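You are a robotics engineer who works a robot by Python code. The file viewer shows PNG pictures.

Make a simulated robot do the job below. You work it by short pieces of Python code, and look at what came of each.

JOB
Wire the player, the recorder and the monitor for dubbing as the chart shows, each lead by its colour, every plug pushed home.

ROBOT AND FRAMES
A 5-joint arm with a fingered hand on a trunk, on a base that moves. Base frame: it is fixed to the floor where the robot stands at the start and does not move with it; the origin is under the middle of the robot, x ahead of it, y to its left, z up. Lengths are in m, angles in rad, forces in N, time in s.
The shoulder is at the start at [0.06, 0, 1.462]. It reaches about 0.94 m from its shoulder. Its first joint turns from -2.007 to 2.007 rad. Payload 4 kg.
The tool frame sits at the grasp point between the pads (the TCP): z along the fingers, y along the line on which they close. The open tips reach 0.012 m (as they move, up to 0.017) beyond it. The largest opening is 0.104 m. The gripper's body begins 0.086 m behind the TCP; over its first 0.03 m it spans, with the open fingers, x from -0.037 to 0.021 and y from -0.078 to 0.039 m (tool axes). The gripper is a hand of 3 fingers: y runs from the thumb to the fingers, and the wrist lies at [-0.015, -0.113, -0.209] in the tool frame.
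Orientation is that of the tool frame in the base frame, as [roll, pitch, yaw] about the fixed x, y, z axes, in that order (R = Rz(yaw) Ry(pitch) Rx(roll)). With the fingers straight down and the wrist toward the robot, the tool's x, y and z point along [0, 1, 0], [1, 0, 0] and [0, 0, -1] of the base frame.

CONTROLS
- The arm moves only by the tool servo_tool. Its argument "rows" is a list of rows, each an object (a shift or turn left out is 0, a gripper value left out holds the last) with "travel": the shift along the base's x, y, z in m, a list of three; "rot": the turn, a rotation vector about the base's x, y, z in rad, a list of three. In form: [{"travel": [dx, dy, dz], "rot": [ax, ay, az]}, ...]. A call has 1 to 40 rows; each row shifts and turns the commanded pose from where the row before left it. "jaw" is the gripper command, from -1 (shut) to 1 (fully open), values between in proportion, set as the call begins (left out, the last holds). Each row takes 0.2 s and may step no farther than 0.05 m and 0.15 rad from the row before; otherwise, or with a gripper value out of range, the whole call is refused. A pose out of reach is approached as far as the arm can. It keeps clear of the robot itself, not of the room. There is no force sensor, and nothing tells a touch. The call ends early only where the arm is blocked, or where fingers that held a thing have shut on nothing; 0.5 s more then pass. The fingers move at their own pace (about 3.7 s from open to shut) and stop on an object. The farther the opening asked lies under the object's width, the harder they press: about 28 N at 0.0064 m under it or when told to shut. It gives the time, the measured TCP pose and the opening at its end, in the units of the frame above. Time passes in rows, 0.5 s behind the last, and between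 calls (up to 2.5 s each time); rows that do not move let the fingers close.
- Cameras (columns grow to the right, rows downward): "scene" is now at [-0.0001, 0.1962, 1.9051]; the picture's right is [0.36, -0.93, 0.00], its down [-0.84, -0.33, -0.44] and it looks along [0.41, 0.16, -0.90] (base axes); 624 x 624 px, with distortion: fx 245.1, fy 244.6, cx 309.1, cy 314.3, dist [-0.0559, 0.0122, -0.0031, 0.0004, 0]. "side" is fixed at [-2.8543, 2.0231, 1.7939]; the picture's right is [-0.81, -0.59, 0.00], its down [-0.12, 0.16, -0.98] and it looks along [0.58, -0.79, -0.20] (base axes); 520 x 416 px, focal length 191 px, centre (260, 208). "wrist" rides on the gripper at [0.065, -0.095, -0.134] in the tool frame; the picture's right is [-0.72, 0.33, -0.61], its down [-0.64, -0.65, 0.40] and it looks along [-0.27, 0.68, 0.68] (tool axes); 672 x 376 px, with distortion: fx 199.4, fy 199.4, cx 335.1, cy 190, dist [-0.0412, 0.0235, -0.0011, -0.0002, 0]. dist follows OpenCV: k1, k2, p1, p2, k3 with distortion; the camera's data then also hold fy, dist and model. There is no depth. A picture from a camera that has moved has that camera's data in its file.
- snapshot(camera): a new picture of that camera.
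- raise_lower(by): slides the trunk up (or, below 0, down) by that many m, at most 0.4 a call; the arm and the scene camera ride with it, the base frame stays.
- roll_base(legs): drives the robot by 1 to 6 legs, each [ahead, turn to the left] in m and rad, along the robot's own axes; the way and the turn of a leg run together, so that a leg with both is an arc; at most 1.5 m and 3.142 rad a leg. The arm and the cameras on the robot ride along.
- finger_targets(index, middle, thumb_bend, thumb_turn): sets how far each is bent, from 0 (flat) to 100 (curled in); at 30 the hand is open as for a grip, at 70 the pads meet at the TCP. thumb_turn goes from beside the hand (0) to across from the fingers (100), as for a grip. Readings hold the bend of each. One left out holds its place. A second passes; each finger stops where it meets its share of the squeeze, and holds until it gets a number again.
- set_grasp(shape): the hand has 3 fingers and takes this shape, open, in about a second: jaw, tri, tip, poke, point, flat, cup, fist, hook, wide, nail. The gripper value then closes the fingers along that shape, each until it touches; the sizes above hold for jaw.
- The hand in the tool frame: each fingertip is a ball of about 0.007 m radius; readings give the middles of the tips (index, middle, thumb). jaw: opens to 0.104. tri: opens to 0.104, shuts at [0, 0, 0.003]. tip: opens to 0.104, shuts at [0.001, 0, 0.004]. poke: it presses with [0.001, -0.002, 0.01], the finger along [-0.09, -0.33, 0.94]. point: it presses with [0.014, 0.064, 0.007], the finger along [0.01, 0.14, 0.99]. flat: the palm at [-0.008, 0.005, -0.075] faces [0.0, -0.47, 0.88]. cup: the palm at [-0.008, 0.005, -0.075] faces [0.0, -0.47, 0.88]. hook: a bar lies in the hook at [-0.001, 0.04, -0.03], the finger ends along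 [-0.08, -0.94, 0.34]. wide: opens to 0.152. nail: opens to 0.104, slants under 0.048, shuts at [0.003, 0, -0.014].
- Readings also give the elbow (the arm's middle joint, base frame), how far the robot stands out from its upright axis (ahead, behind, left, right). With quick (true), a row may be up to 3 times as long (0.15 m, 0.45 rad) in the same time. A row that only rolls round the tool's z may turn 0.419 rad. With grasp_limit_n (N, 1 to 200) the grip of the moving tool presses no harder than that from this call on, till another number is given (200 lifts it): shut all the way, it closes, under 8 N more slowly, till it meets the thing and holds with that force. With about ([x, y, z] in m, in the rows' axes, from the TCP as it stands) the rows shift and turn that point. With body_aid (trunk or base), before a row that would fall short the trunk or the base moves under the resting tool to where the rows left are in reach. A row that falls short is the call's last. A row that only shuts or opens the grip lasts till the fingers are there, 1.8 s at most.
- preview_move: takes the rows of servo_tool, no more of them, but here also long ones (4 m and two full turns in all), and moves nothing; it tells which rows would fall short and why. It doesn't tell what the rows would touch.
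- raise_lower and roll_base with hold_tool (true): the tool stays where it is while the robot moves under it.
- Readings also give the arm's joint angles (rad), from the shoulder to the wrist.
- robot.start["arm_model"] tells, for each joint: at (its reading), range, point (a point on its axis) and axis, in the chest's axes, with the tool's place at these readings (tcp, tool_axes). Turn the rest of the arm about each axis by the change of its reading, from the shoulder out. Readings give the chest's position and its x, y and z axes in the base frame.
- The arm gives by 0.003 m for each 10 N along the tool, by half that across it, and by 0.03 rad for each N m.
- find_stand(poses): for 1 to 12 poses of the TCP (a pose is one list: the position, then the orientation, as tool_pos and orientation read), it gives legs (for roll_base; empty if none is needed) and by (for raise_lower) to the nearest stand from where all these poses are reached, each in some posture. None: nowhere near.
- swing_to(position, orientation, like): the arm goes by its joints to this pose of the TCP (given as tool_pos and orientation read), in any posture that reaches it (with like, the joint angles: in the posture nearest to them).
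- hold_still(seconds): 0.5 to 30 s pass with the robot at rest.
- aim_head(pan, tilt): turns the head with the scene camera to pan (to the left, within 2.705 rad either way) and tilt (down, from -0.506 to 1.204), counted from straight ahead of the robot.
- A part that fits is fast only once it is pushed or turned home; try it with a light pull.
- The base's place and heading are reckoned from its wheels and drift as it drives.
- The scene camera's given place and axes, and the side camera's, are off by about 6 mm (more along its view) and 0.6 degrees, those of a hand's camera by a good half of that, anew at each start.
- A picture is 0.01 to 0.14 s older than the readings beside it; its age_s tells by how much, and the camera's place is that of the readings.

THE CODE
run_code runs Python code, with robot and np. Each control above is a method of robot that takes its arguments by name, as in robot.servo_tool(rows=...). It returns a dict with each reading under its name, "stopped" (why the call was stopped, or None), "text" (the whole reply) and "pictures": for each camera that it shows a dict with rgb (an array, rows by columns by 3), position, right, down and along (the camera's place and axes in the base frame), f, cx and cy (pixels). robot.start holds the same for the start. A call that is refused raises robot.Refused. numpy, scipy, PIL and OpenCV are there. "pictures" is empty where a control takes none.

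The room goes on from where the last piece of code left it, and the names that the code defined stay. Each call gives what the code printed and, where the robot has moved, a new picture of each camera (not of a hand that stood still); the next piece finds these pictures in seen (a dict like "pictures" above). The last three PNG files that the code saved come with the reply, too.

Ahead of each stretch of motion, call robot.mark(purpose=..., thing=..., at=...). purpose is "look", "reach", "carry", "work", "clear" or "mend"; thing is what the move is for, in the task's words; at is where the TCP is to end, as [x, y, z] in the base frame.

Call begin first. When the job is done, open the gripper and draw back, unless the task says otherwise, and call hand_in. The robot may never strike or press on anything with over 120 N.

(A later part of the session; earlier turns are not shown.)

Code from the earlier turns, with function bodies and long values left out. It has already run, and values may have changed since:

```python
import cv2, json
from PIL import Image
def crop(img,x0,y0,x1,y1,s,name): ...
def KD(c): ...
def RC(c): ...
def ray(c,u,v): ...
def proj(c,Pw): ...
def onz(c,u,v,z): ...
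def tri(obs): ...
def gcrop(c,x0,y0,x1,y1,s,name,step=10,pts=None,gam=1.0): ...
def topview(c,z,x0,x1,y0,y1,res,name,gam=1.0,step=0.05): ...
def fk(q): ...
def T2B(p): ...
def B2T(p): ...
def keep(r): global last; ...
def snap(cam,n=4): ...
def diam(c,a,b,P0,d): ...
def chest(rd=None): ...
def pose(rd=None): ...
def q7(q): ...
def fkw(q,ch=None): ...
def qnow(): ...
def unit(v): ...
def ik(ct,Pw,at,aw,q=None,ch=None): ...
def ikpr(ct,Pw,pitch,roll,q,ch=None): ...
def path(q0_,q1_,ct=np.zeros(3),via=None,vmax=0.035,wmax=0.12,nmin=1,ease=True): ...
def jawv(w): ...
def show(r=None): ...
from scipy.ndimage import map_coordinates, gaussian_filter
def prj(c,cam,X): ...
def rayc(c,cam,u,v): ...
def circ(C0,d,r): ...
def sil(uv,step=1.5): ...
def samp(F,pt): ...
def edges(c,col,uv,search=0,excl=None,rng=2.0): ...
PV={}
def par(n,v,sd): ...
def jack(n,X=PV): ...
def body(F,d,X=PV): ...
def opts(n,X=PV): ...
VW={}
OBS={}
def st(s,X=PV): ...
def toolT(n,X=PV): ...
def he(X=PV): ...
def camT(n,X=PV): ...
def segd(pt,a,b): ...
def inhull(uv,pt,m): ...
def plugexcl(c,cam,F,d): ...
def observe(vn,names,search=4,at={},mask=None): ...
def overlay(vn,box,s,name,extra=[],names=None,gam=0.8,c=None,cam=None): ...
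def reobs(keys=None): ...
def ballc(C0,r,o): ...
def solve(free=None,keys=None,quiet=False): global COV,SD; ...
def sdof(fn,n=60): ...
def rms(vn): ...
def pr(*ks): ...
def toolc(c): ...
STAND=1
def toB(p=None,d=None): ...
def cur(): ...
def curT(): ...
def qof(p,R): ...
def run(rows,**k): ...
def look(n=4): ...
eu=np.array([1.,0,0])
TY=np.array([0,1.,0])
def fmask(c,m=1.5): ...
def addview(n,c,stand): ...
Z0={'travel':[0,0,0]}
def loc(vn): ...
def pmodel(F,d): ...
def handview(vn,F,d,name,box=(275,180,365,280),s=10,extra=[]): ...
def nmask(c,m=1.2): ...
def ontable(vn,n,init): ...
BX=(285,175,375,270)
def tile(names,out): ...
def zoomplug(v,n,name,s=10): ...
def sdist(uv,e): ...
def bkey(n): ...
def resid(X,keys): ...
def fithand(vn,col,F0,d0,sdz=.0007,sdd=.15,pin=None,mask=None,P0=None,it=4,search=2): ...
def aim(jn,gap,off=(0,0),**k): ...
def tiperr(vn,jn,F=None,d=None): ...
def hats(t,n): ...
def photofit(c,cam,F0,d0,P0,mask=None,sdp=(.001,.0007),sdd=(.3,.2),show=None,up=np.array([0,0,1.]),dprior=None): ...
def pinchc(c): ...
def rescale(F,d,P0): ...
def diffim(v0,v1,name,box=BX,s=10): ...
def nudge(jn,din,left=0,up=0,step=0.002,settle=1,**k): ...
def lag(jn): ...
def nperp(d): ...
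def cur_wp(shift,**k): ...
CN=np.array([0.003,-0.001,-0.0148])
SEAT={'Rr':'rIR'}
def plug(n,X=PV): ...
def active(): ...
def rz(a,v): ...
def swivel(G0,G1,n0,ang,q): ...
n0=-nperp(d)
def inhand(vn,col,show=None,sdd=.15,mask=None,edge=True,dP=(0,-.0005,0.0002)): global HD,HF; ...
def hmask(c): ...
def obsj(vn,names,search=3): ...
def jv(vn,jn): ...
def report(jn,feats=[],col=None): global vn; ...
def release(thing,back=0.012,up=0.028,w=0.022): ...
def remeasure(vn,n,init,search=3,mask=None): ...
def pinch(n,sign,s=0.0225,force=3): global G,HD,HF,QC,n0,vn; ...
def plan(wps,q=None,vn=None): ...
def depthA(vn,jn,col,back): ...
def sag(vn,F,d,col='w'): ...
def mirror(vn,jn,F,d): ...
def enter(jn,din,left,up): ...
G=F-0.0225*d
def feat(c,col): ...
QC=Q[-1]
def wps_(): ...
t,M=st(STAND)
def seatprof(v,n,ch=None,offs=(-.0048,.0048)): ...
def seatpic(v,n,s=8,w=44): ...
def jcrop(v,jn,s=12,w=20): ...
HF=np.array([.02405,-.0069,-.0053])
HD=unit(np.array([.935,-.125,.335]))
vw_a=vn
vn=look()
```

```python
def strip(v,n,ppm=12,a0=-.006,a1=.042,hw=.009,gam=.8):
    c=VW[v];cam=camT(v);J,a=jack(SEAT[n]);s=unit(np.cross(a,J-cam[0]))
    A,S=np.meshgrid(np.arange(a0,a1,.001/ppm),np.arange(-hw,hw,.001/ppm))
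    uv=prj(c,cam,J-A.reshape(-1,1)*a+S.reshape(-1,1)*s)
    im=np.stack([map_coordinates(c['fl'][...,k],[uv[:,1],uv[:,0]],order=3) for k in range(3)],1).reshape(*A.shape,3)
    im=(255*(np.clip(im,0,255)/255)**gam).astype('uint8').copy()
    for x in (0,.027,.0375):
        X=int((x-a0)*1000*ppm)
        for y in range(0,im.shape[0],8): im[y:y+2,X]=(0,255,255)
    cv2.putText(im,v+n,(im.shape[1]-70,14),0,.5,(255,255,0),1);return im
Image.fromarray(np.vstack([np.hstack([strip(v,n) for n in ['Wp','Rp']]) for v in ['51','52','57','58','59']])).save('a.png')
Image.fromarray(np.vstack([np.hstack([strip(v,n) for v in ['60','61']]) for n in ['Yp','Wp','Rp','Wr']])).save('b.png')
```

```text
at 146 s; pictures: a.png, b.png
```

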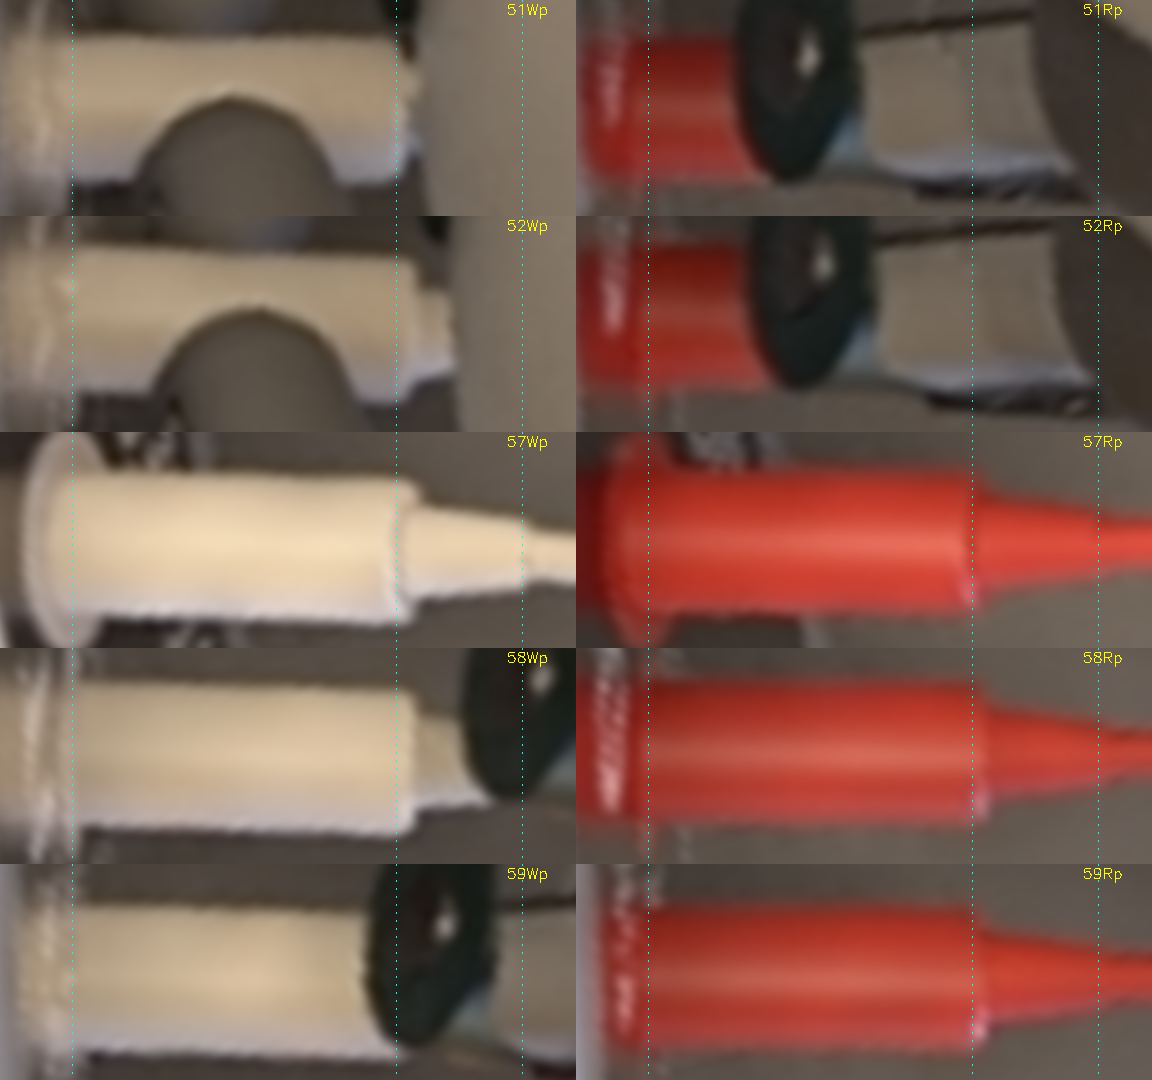

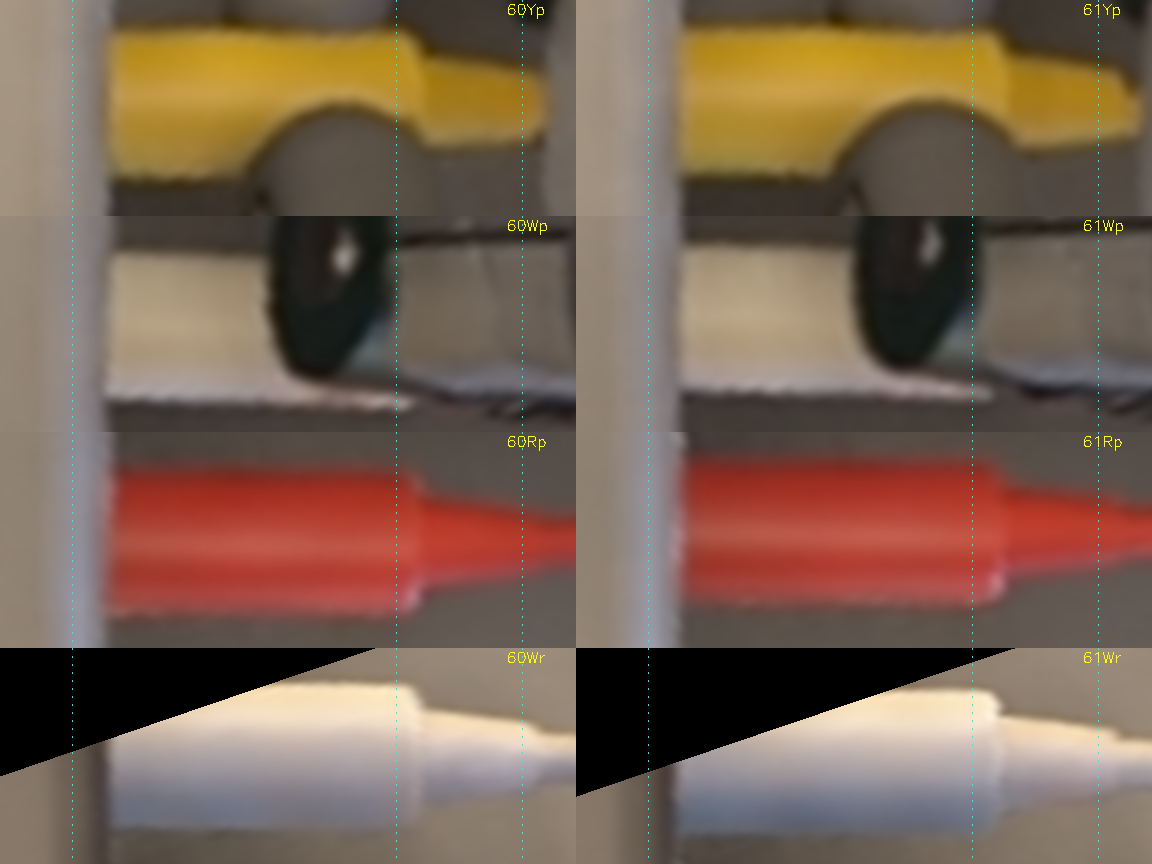

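```python
HP=np.array([[.004,.016,-.012],[.003,-.02,-.014],[.008,.045,-.03],[.008,.05,-.05],[-.012,.045,-.04],[.012,.04,-.08],[-.037,.039,-.09],[.021,.039,-.09],[.021,-.078,-.09],[-.037,-.078,-.09],[0,-.05,-.03],[.065,-.095,-.134]])
def trace(Q,k=2):
    t,M=st(STAND)
    for q in list(Q[::k])+[Q[-1]]:
        p,R,_=fkw(q);p=t+M@p;R=M@R;W=p+HP@R.T;i=W[:,2].argmin();j=W[:-1,0].argmax()
        print(q.round(2),(p+R@CN).round(3),'low',W[i].round(3),'front',W[j].round(3),'cam',W[-1].round(3))
p,R=curT();out=-0.032*R[:,2]-0.008*eu
dg=np.array([0.2,-1,0]);dg=unit(dg);Pg=np.array([.63,.0,.975])
w1=cur_wp(out,vmax=0.012)
rows1,Q1=plan([w1]);rows2,Q2=plan([dict(ct=CN,P=Pg,at=TY,aw=-nperp(dg),seed=[0,.6,2.,.3,0],via=[p+R@CN+out+[-.03,-.03,.07],np.array([.65,.1,1.02])],vmax=.04,wmax=.145)],q=Q1[-1])
print(len(rows1),len(rows2));trace(Q1);trace(Q2)
```

```text
3 20
[-0.41  1.14  1.35  0.42  2.44] [0.77  0.352 0.901] low [0.763 0.309 0.878] front [0.773 0.365 0.914] cam [0.798 0.316 1.058]
[-0.41  1.07  1.45  0.38  2.43] [0.757 0.338 0.915] low [0.75  0.295 0.893] front [0.76  0.351 0.928] cam [0.785 0.303 1.073]
[-0.4   1.04  1.5   0.37  2.42] [0.751 0.331 0.922] low [0.744 0.288 0.9  ] front [0.754 0.344 0.935] cam [0.779 0.296 1.08 ]
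[-0.4   1.04  1.5   0.37  2.42] [0.751 0.331 0.922] low [0.744 0.288 0.9  ] front [0.754 0.344 0.935] cam [0.779 0.296 1.08 ]
[-0.39  0.99  1.58  0.32  2.24] [0.745 0.323 0.935] low [0.746 0.279 0.914] front [0.746 0.313 0.921] cam [0.77  0.296 1.095]
[-0.36  0.91  1.69  0.24  2.  ] [0.735 0.306 0.951] low [0.746 0.263 0.932] front [0.746 0.225 0.981] cam [0.754 0.291 1.113]
[-0.31  0.83  1.81  0.15  1.71] [0.721 0.278 0.967] low [0.743 0.238 0.952] front [0.748 0.204 1.004] cam [0.729 0.276 1.131]
[-0.25  0.75  1.95  0.04  1.38] [0.705 0.239 0.982] low [0.716 0.231 0.971] front [0.744 0.177 1.027] cam [0.696 0.252 1.145]
[-0.17  0.67  2.09 -0.07  1.04] [0.687 0.192 0.992] low [0.7   0.186 0.983] front [0.734 0.145 1.048] cam [0.658 0.219 1.151]
[-0.08  0.61  2.2  -0.18  0.7 ] [0.669 0.141 0.996] low [0.685 0.137 0.99 ] front [0.721 0.114 1.019] cam [0.62  0.182 1.147]
[ 0.01  0.58  2.29 -0.29  0.37] [0.654 0.093 0.996] low [0.671 0.091 0.991] front [0.707 0.08  1.025] cam [0.585 0.145 1.135]
[ 0.09  0.58  2.35 -0.39  0.08] [0.642 0.052 0.991] low [0.659 0.052 0.987] front [0.695 0.053 1.024] cam [0.556 0.112 1.116]
[ 0.14  0.6   2.38 -0.48 -0.16] [0.634 0.02  0.983] low [0.651 0.023 0.98 ] front [0.685 0.034 1.017] cam [0.535 0.085 1.096]
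[ 0.18  0.62  2.4  -0.55 -0.34] [ 0.63  -0.     0.975] low [0.647 0.004 0.972] front [0.678 0.022 1.008] cam [0.521 0.065 1.079]
[ 0.18  0.62  2.4  -0.55 -0.34] [ 0.63  -0.     0.975] low [0.647 0.004 0.972] front [0.678 0.022 1.008] cam [0.521 0.065 1.079]
at 146 s; pictures: none, as the robot has not moved
```

```python
release('yellow plug in the player OUT VIDEO jack',back=0.008,up=0.032)
robot.mark(purpose='reach',thing='second plug of the yellow lead',at=toB(Pg).tolist())
run(rows2)
vn=look()
Image.fromarray(VW[vn]['rgb']).resize((1344,752),Image.BICUBIC).save('a.png')
gcrop(VW[vn]['S'],290,220,490,380,6,'b.png',step=20)
```

```text
t 148.1 stopped None TCP(T) [0.7513 0.3406 0.9101] ori [-2.32, -0.154, 0.125] w 0.023 bend [71.0, 93.0, 50.0, 100.0] 
 tips [[0.0024, 0.0187, -0.0123], [-0.0093, -0.0037, -0.047], [0.0028, -0.0191, -0.015]] q [-0.4    1.033  1.517  0.36   2.424] chest [0.1241, 0.0828, 1.2614]
t 153.3 stopped None TCP(T) [ 0.628  -0.0034  0.9622] ori [3.14, 0.208, 2.249] w 0.023 bend [71.0, 93.0, 50.0, 100.0] 
 tips [[0.0024, 0.0187, -0.0123], [-0.0093, -0.0037, -0.047], [0.0028, -0.0191, -0.015]] q [ 0.182  0.616  2.409 -0.559 -0.337] chest [0.1241, 0.0827, 1.2614]
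at 153 s; pictures: scene, wrist, side, a.png, b.png
```

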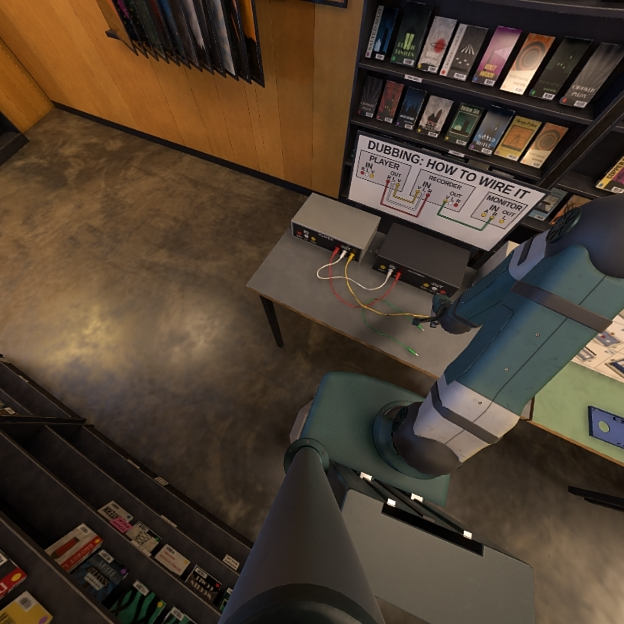

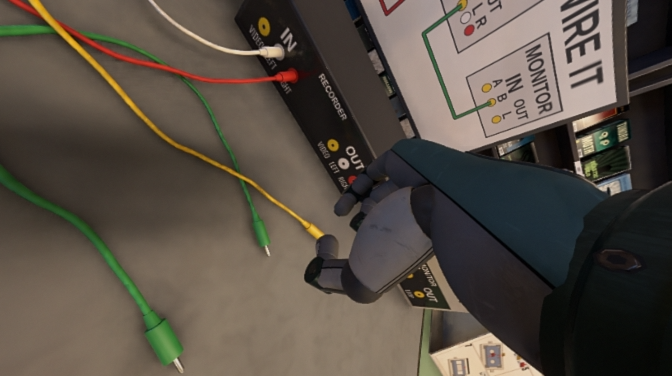

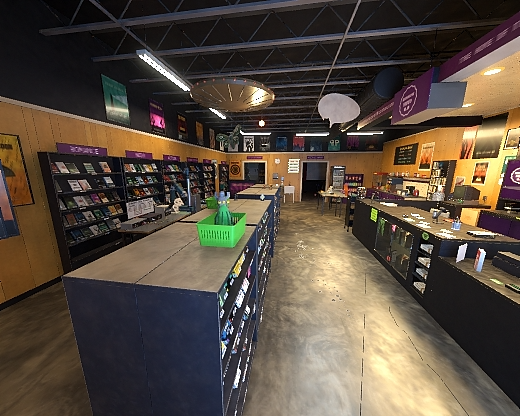

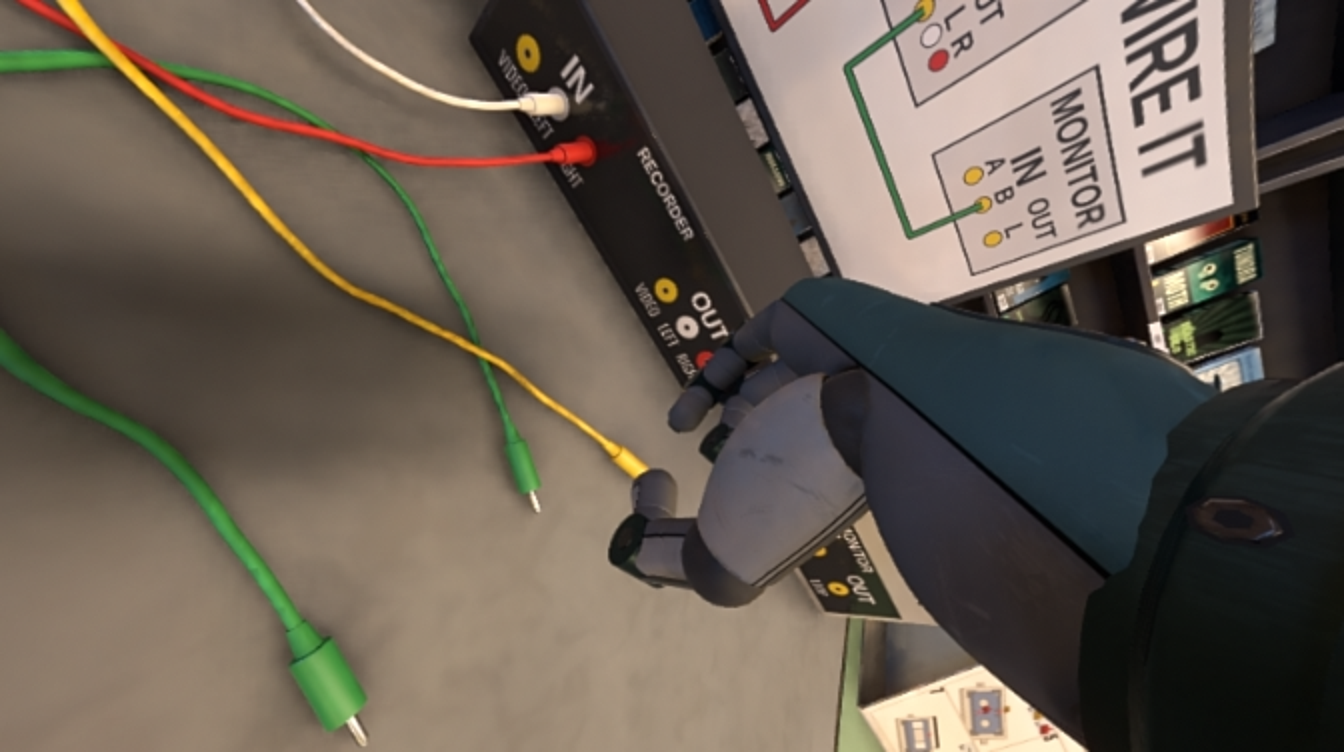

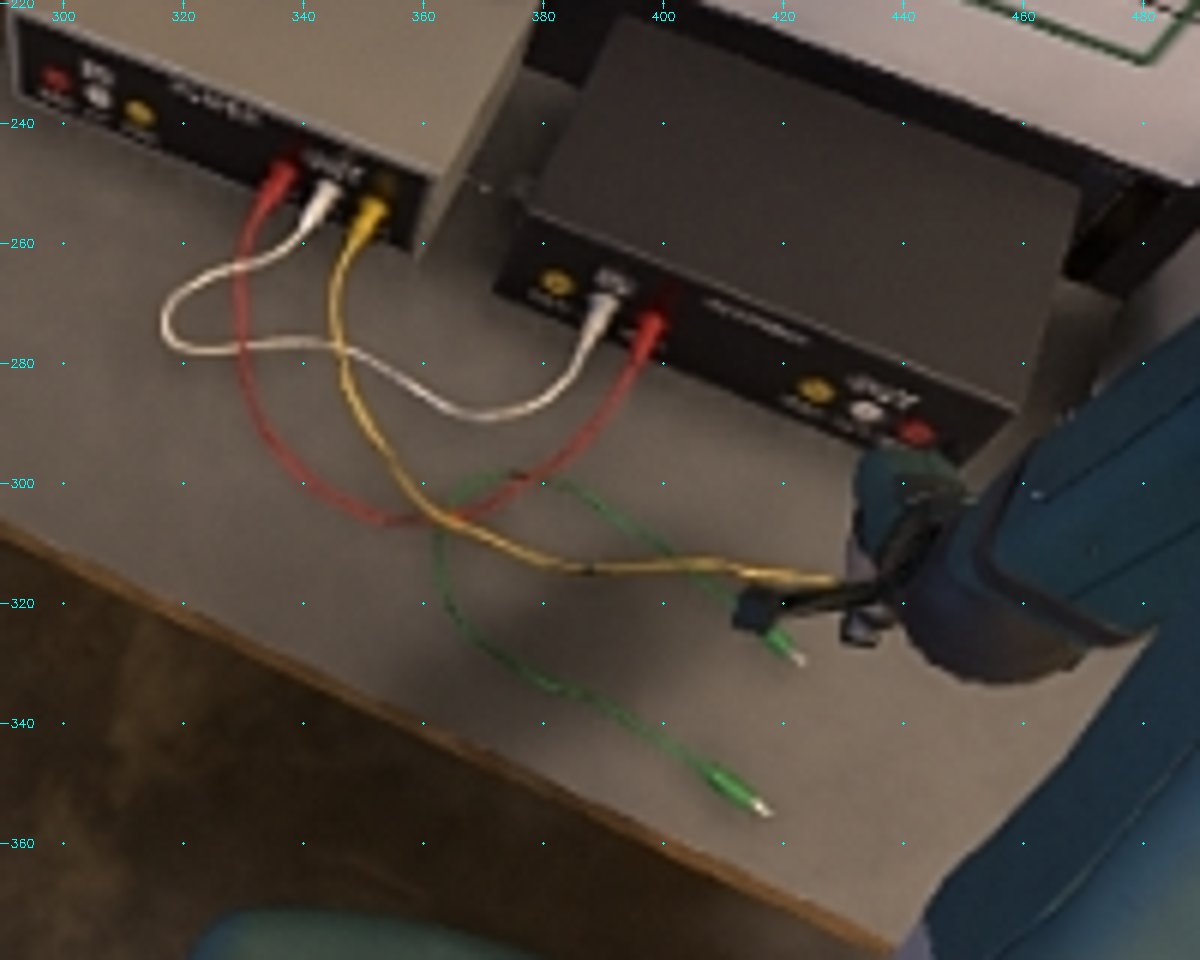

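```python
def ontab(v,u,w,h=0.006):
    o,d=rayc(VW[v],camT(v),u,w);return o+d*(PV['zt'][0]+h-o[2])/d[2]
observe(vn,['rIV','rOV','rOL'],3);loc(vn)
def guess(v,rear,front):
    a=ontab(v,*rear);b=ontab(v,*front);d=unit(b-a);F=a+0.027*d;return [F[0],F[1],np.arctan2(d[1],d[0])]
gy=guess(vn,(310,227),(320,235.5));gf=guess(vn,(258,222),(265,244));gn=guess(vn,(157,327),(171,354));print(gy,gf,gn)
remeasure(vn,'Yf3',gy,mask=nmask(VW[vn],2));remeasure(vn,'Gf3',gf,mask=nmask(VW[vn],2));remeasure(vn,'Gn3',gn,mask=nmask(VW[vn],2))
zoomplug(vn,'Yf3','a.png',14);zoomplug(vn,'Gf3','b.png',10);zoomplug(vn,'Gn3','c.png',8)
vg=vn
```

```text
rIV:0.07(31) rOV:0.06(23) rOL:0.04(22)
corr [ 0.0003 -0.0009  0.0011  0.0007 -0.0015 -0.0013]
[np.float64(0.7019281165185097), np.float64(-0.061849407166093134), np.float64(-1.2868051976329187)] [np.float64(0.6283052256203876), np.float64(-0.0074229042976776925), np.float64(-1.943108062908728)] [np.float64(0.5220169824598584), np.float64(-0.01832493591737642), np.float64(-1.8088679164222323)]
Yf3 [ 0.7018 -0.0616 -1.277 ] [0.0028 0.0076 0.0674]
Gf3 [ 0.6284 -0.0068 -1.9184] [0.0004 0.0004 0.0226]
Gn3 [ 0.5229 -0.0167 -1.7791] [0.0001 0.0002 0.0077]
at 153 s; pictures: a.png, b.png, c.png
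```

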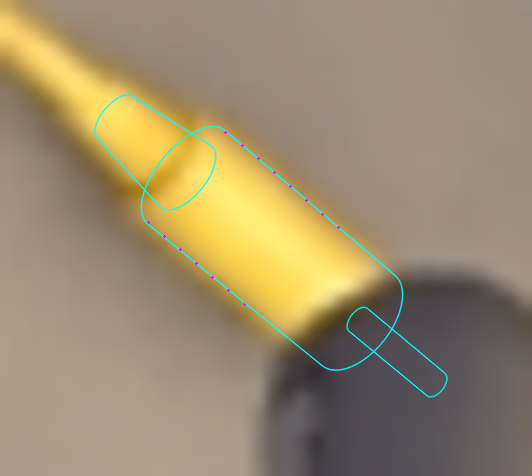

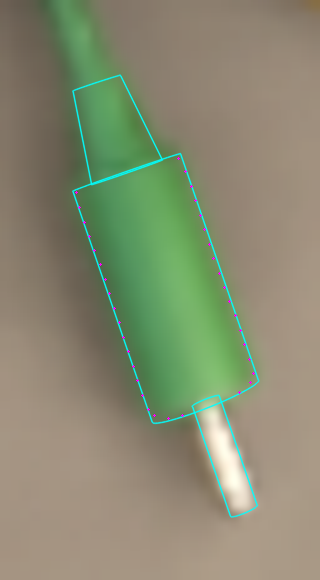

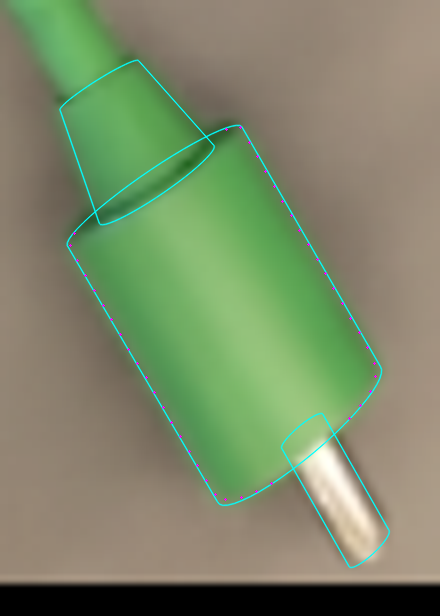

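```python
def pinch2(n,sign,extra,s=0.0225,force=4,dz=0.0055,dn=0.):
    global QC,G,n0,vn,HF,HD
    F,d=plug(n);n0=rz(extra,sign*nperp(d));G=F-s*d+dn*n0;G[2]=PV['zt'][0]+dz
    rows,Q=plan([dict(ct=CN,P=G,at=TY,aw=n0,vmax=0.012,via=[G+[0,0,.03]])],vn=vn);QC=Q[-1]
    run(rows)
    run([Z0],jaw=-1,grasp_limit_n=force)
    vn=look();p,R=toolT(vn);print('pinch error',p+R@CN-G)
    d=rz(extra/2,d);HF,HD=R.T@(G+s*d+[0,0,.0005]-p),R.T@d;HF,HD=fithand(vn,n[0].lower(),HF,HD,sdd=.03);handview(vn,HF,HD,'a.png',BX,8)
F,d=plug('Yf3');G=F-.0225*d
for ex in (0,.08,.14):
    n0=rz(ex,-nperp(d));rows,Q=plan([dict(ct=CN,P=G+[0,0,.045],at=TY,aw=n0,vmax=.025)]);p,R,_=fkw(Q[-1]);print(ex,Q[-1],(M@R).T@rz(ex-.07,d))
trace(Q,3)
robot.mark(purpose='reach',thing='second plug of the yellow lead',at=toB(G).tolist())
run(rows)
vn=look();observe(vn,['rIV','rOV','rOL'],3);loc(vn)
remeasure(vn,'Yf4',PV['Yf3'],mask=nmask(VW[vn],2));zoomplug(vn,'Yf4','a.png',14)
```

```text
0 [ 0.2406  0.8835  2.1296 -0.593  -0.5414] [-0.938  -0.0699  0.3396]
0.08 [ 0.234   0.892   2.1435 -0.6486 -0.6406] [-0.9101 -0.0699  0.4085]
0.14 [ 0.2289  0.9014  2.1557 -0.701  -0.7171] [-0.8833 -0.0699  0.4636]
[ 0.18  0.62  2.41 -0.56 -0.34] [0.627 0.002 0.975] low [0.644 0.006 0.972] front [0.675 0.024 1.008] cam [0.518 0.067 1.078]
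[ 0.21  0.76  2.29 -0.64 -0.53] [ 0.661 -0.019  0.943] low [ 0.678 -0.014  0.941] front [ 0.707 -0.01   0.973] cam [0.54  0.045 1.034]
[ 0.23  0.9   2.16 -0.7  -0.72] [ 0.695 -0.04   0.912] low [ 0.711 -0.033  0.909] front [ 0.738 -0.022  0.941] cam [0.564 0.021 0.989]
[ 0.23  0.9   2.16 -0.7  -0.72] [ 0.695 -0.04   0.912] low [ 0.711 -0.033  0.909] front [ 0.738 -0.022  0.941] cam [0.564 0.021 0.989]
t 155.0 stopped None TCP(T) [ 0.701  -0.0492  0.8996] ori [-3.142, 0.482, 2.481] w 0.023 bend [71.0, 93.0, 50.0, 100.0] 
 tips [[0.0024, 0.0187, -0.0123], [-0.0093, -0.0037, -0.047], [0.0028, -0.0191, -0.015]] q [ 0.232  0.904  2.147 -0.695 -0.714] chest [0.1242, 0.0827, 1.2614]
rOV:0.08(35) rOL:0.09(33)
corr [ 0.0004  0.0007 -0.0001  0.     -0.0001  0.0003]
Yf4 [ 0.7009 -0.0586 -1.2766] [0.0003 0.0004 0.0176]
at 155 s; pictures: scene, wrist, side, a.png
```

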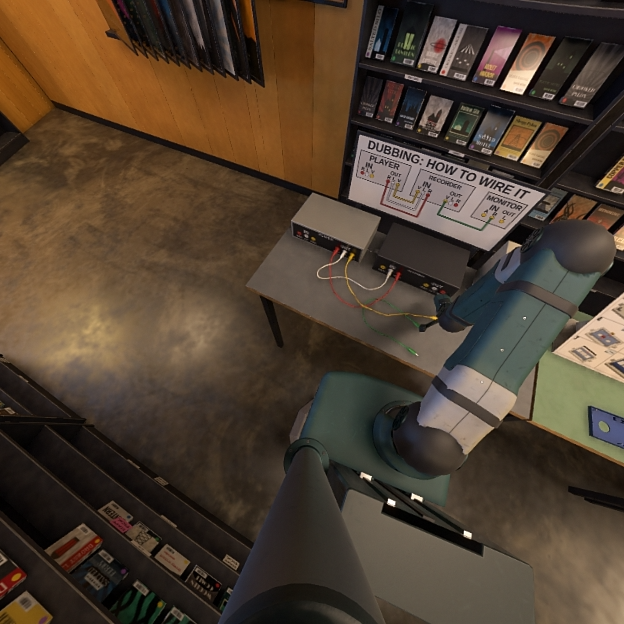

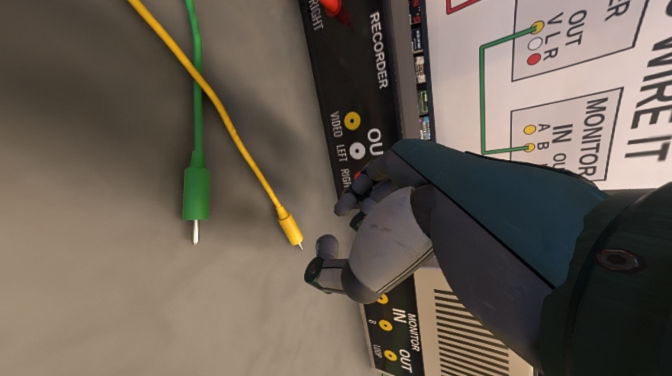

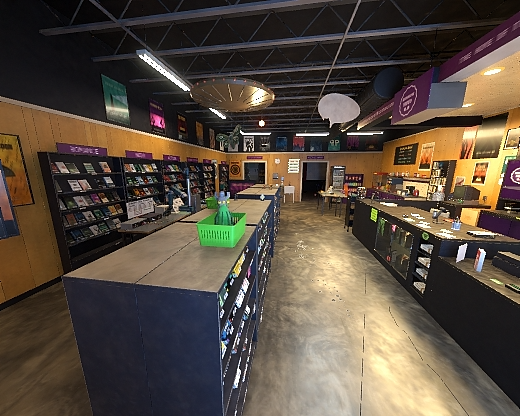

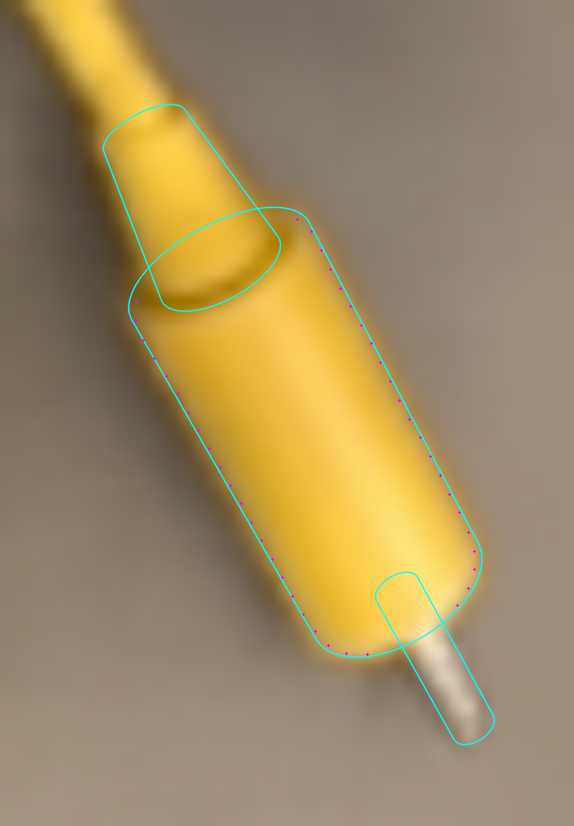

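```python
vg2=vn
pinch2('Yf4',-1,0.14,s=0.022,force=5)
p,R=toolT(vn);print(p+R@HF,R@HD)
```

```text
t 156.2 stopped None TCP(T) [ 0.6993 -0.0464  0.8557] ori [-3.14, 0.484, 2.488] w 0.0232 bend [72.0, 93.0, 50.0, 100.0] 
 tips [[0.001, 0.0185, -0.0145], [-0.0093, -0.0037, -0.047], [0.0028, -0.0191, -0.015]] q [ 0.227  1.037  2.084 -0.766 -0.716] chest [0.1241, 0.0826, 1.2615]
t 158.1 stopped None TCP(T) [ 0.699  -0.0458  0.8557] ori [3.141, 0.482, 2.487] w 0.0085 bend [75.0, 95.0, 50.0, 100.0] 
 tips [[0.0046, 0.0082, -0.0147], [-0.0087, -0.004, -0.0508], [0.0022, -0.015, -0.0147]] q [ 0.225  1.038  2.084 -0.766 -0.714] chest [0.1232, 0.0829, 1.2634]
pinch error [-0.0005  0.      0.0019]
in hand F [-0.016  -0.0039 -0.0027] d [-0.8815 -0.0273  0.4714] tip [-0.0274 -0.0042  0.0035] grip s 0.0225 off [0.0006 0.0008] sd [0.001  0.0009 0.0008 0.0219 0.0187 0.1362] n 29 5 rms 0.52
[ 0.7008 -0.0591  0.8665] [ 0.3951 -0.9186 -0.0085]
at 158 s; pictures: scene, wrist, side, a.png
```

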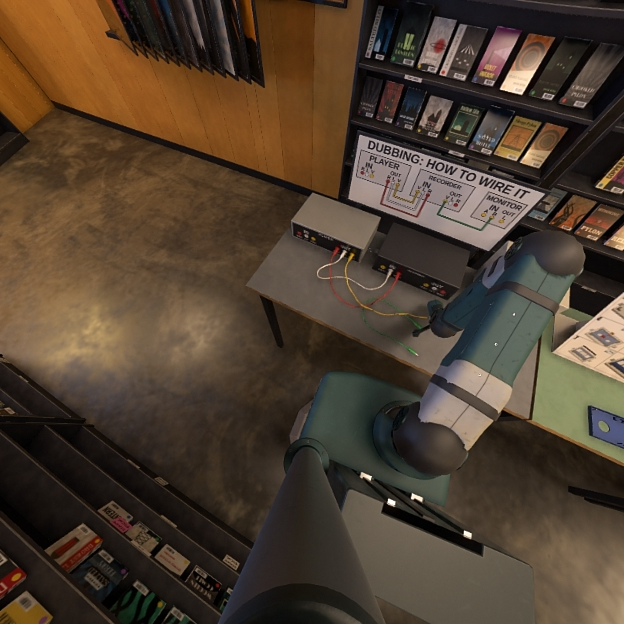

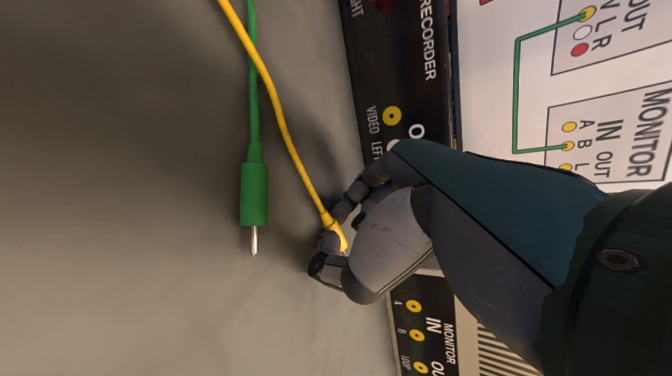

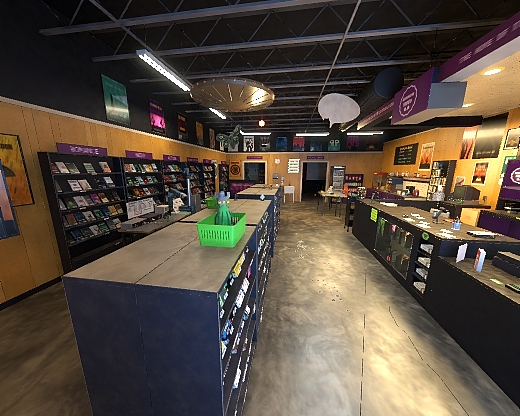

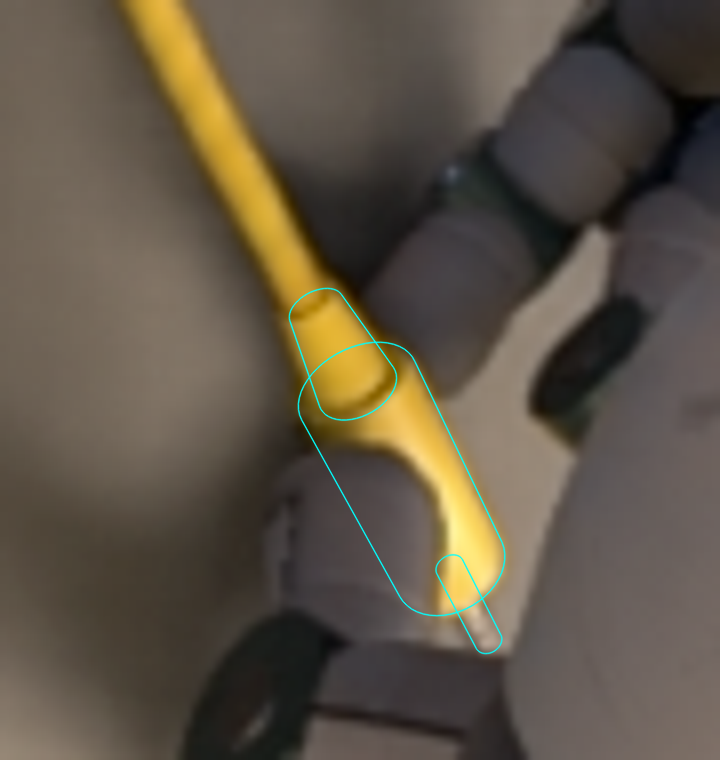

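```python
J,nj=jack('rIV')
robot.mark(purpose='carry',thing='yellow lead to the recorder IN VIDEO jack',at=toB(J-0.05*nj).tolist())
run([Z0],jaw=-1,grasp_limit_n=24)
vn=look()
HF,HD=fithand(vn,'y',HF,HD,sdd=.1);handview(vn,HF,HD,'a.png',BX,8)
p,R=toolT(vn);print(p+R@HF,R@HD)
rows,Q=plan([dict(ct=CN,P=G+[0,0,.02],at=TY,aw=n0,vmax=.008,ease=False),
     aim('rIV',0.022,seed=[-.2,1.0,1.5,.3,-2.3],via=[np.array([.70,-.02,1.03]),np.array([.71,.22,1.05])],vmax=.035)],q=QC);print(len(rows));trace(Q)
```

```text
t 158.8 stopped None TCP(T) [ 0.698  -0.046   0.8581] ori [3.14, 0.482, 2.49] w 0.0056 bend [75.0, 100.0, 50.0, 100.0] 
 tips [[0.0046, 0.0084, -0.0129], [-0.0089, -0.0026, -0.0568], [0.0018, -0.0138, -0.013]] q [ 0.225  1.035  2.086 -0.763 -0.714] chest [0.123, 0.0829, 1.2634]
in hand F [-0.0161 -0.0033 -0.0016] d [-0.8845 -0.0278  0.4657] tip [-0.0276 -0.0036  0.0045] grip s 0.0221 off [0.0006 0.0004] sd [0.0009 0.0008 0.0007 0.0234 0.0204 0.1306] n 27 5 rms 0.42
[ 0.7002 -0.0592  0.8661] [ 0.3957 -0.9184 -0.003 ]
19
[ 0.22  1.04  2.08 -0.76 -0.71] [ 0.694 -0.037  0.869] low [ 0.709 -0.03   0.866] front [ 0.736 -0.019  0.898] cam [0.562 0.023 0.946]
[ 0.23  1.    2.1  -0.75 -0.71] [ 0.694 -0.037  0.881] low [ 0.71  -0.031  0.878] front [ 0.737 -0.019  0.91 ] cam [0.563 0.023 0.958]
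[ 0.21  0.93  2.14 -0.7  -0.74] [ 0.693 -0.032  0.902] low [ 0.708 -0.024  0.898] front [ 0.735 -0.012  0.93 ] cam [0.56  0.026 0.98 ]
[ 0.16  0.8   2.2  -0.59 -0.82] [ 0.688 -0.008  0.939] low [0.702 0.001 0.935] front [0.729 0.018 0.964] cam [0.553 0.038 1.021]
[ 0.07  0.68  2.23 -0.44 -0.92] [0.683 0.032 0.975] low [0.696 0.043 0.969] front [0.721 0.066 0.996] cam [0.547 0.062 1.061]
[-0.05  0.61  2.21 -0.29 -1.04] [0.682 0.086 0.998] low [0.692 0.098 0.991] front [0.713 0.137 1.07 ] cam [0.546 0.093 1.09 ]
[-0.17  0.62  2.13 -0.16 -1.15] [0.687 0.141 1.002] low [0.693 0.155 0.994] front [0.709 0.204 1.069] cam [0.556 0.127 1.1  ]
[-0.25  0.7   2.   -0.06 -1.27] [0.698 0.186 0.986] low [0.701 0.2   0.976] front [0.71  0.257 1.047] cam [0.575 0.156 1.09 ]
[-0.29  0.82  1.86  0.01 -1.37] [0.713 0.214 0.954] low [0.705 0.26  0.942] front [0.718 0.268 0.958] cam [0.598 0.175 1.064]
[-0.3   0.95  1.73  0.05 -1.45] [0.729 0.224 0.918] low [0.717 0.269 0.904] front [0.731 0.201 1.03 ] cam [0.62  0.181 1.032]
[-0.3   1.    1.68  0.07 -1.48] [0.736 0.224 0.902] low [0.722 0.268 0.887] front [0.739 0.203 1.015] cam [0.629 0.18  1.018]
at 159 s; pictures: scene, wrist, side, a.png
```

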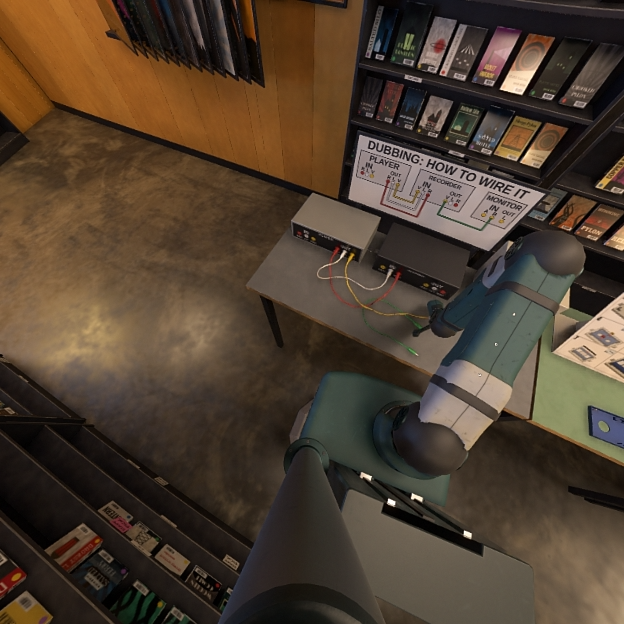

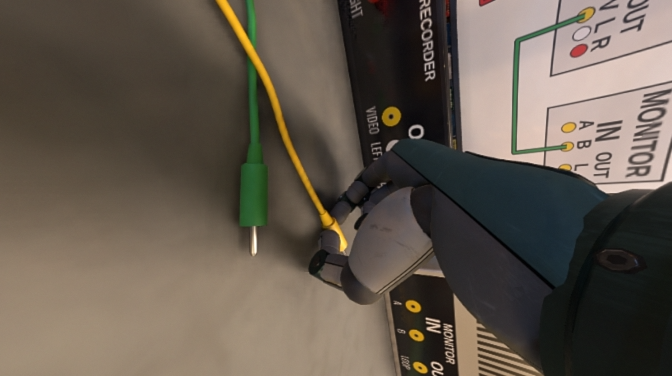

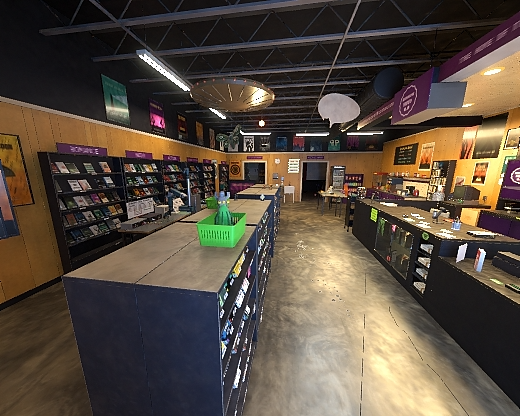

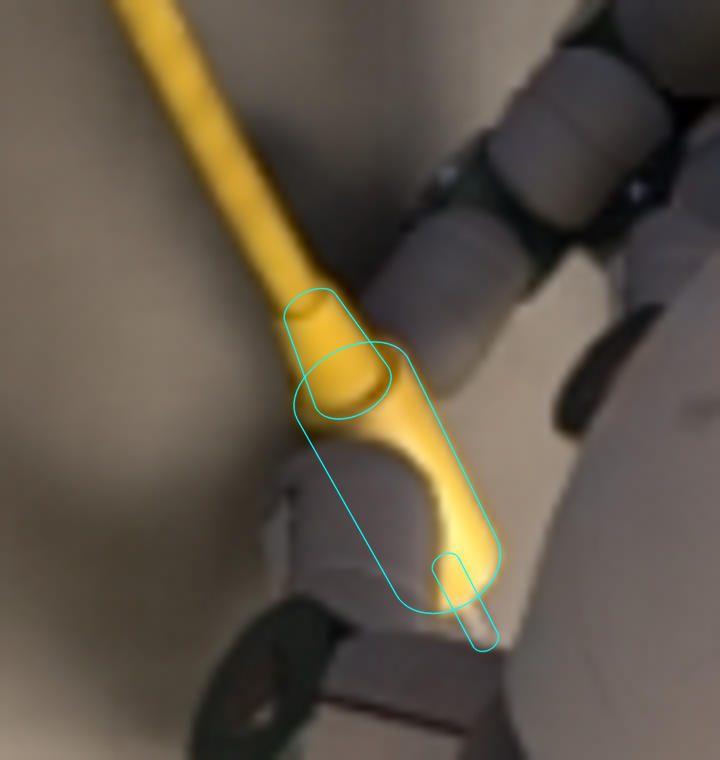

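```python
run(rows)
vn=look()
Image.fromarray(VW[vn]['rgb']).resize((1344,752),Image.BICUBIC).save('b.png')
F1,d1=fithand(vn,'y',HF,HD,sdd=.1);e=tiperr(vn,'rIV',F1,d1)
handview(vn,F1,d1,'a.png',(290,180,400,290),8,extra=jv(vn,'rIV'))
```

```text
t 163.1 stopped None TCP(T) [0.7457 0.2174 0.8887] ori [-2.534, 0.404, -2.35] w 0.0038 bend [75.0, 100.0, 50.0, 100.0] 
 tips [[0.0067, 0.0071, -0.0125], [-0.0088, -0.0027, -0.0589], [0.0029, -0.014, -0.0142]] q [-0.295  1.     1.682  0.052 -1.482] chest [0.1237, 0.0834, 1.2633]
in hand F [-0.0139 -0.0012 -0.0042] d [-0.9117  0.1368  0.3875] tip [-0.0258  0.0006  0.0008] grip s 0.0209 off [0.0013 0.0003] sd [0.0009 0.0006 0.0007 0.0195 0.0233 0.1238] n 29 4 rms 0.42
pin end from jack (in,left,up) mm [-24.8   5.5  -3.5] axis (left,up) deg [10.6 -0.4]
at 163 s; pictures: scene, wrist, side, b.png, a.png
```

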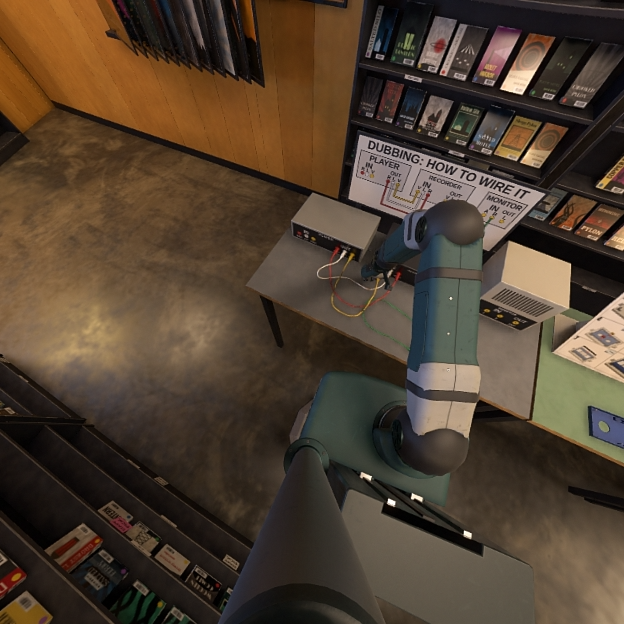

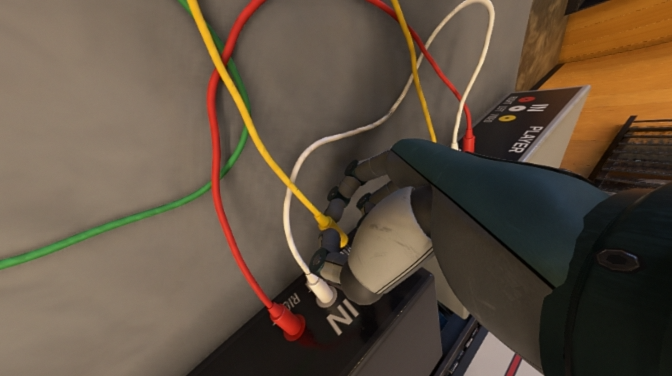

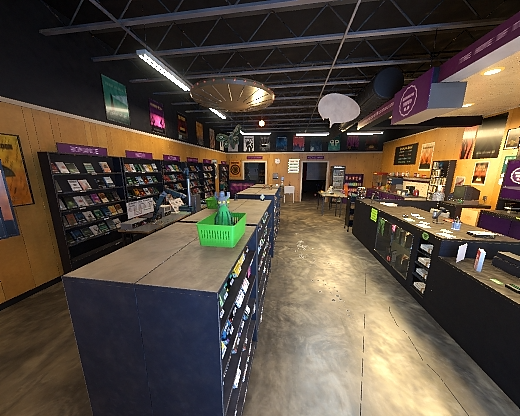

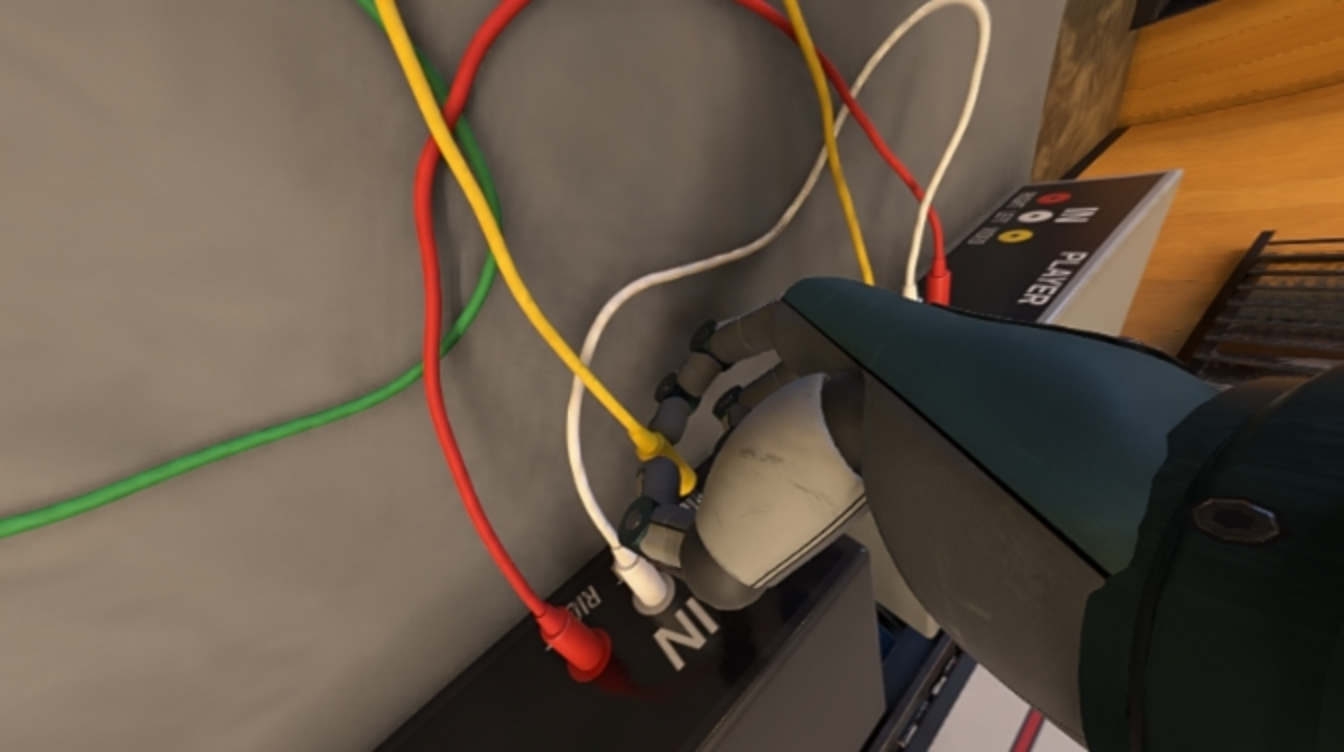

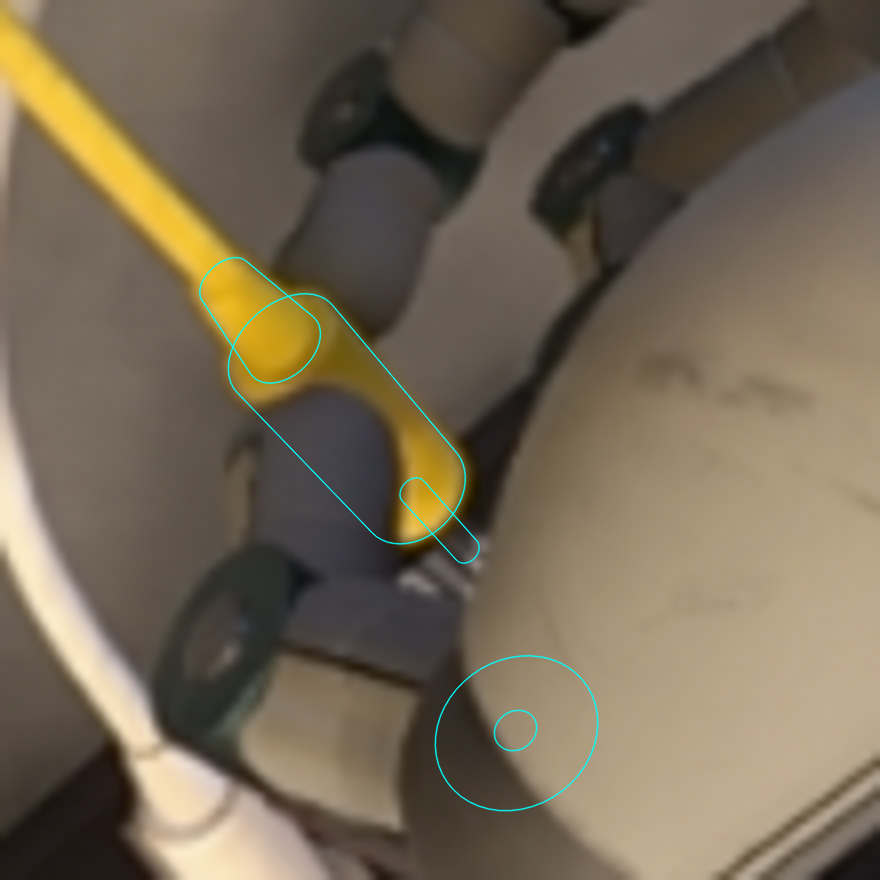

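```python
obsj(vn,['rIL','rIR','pIV','pIL'],2);print({k:len(v[0]) for k,v in OBS.items() if k[0]==vn})
loc(vn)
overlay(vn,(260,260,360,350),9,'b.png',extra=pmodel(*plug('Wr'))[::2]+pmodel(*plug('Rr'))[::2])
c=VW[vn]
for sdd in (.1,.3):
    F1,d1=fithand(vn,'y',F1,d1,sdd=sdd,search=0);e=tiperr(vn,'rIV',F1,d1)
F2,d2=photofit(c,he(),F1,d1,pinchc(c),nmask(c),show='c.png');e=tiperr(vn,'rIV',F2,d2)
handview(vn,F2,d2,'a.png',(305,200,365,260),15,extra=jv(vn,'rIV'))
```

```text
{('66', 'rIL'): 29, ('66', 'rIR'): 35, ('66', 'pIV'): 25, ('66', 'pIL'): 25}
rIL:0.13(29) rIR:0.07(35) pIV:0.10(25) pIL:0.10(25)
corr [ 0.0006 -0.0019  0.001   0.0014 -0.0004 -0.0004]
in hand F [-0.0139 -0.0012 -0.0042] d [-0.9129  0.1351  0.3852] tip [-0.0258  0.0005  0.0008] grip s 0.0206 off [0.0012 0.0005] sd [0.001  0.0007 0.0008 0.0208 0.0221 0.1246] n 29 4 rms 0.39
pin end from jack (in,left,up) mm [-24.2   3.6  -2.5] axis (left,up) deg [10.6 -0.2]
in hand F [-0.0139 -0.0012 -0.0042] d [-0.913  0.135  0.385] tip [-0.0258  0.0005  0.0008] grip s 0.0206 off [0.0012 0.0005] sd [0.001  0.0007 0.0008 0.0212 0.0226 0.1251] n 29 4 rms 0.39
pin end from jack (in,left,up) mm [-24.2   3.6  -2.5] axis (left,up) deg [10.6 -0.2]
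photo F [-0.0157  0.     -0.0014] d [-0.9399  0.0681  0.3345] tip [-0.0279  0.0009  0.003 ] s 0.0235 off [-0.0014  0.0033] blur [ 0.5979  1.1281 -0.0285] sd [0.0002 0.0002 0.0002 0.0029 0.003 ] rms 0.60
pin end from jack (in,left,up) mm [-21.3   3.5  -3.5] axis (left,up) deg [9.1 4.6]
at 163 s; pictures: b.png, c.png, a.png
```

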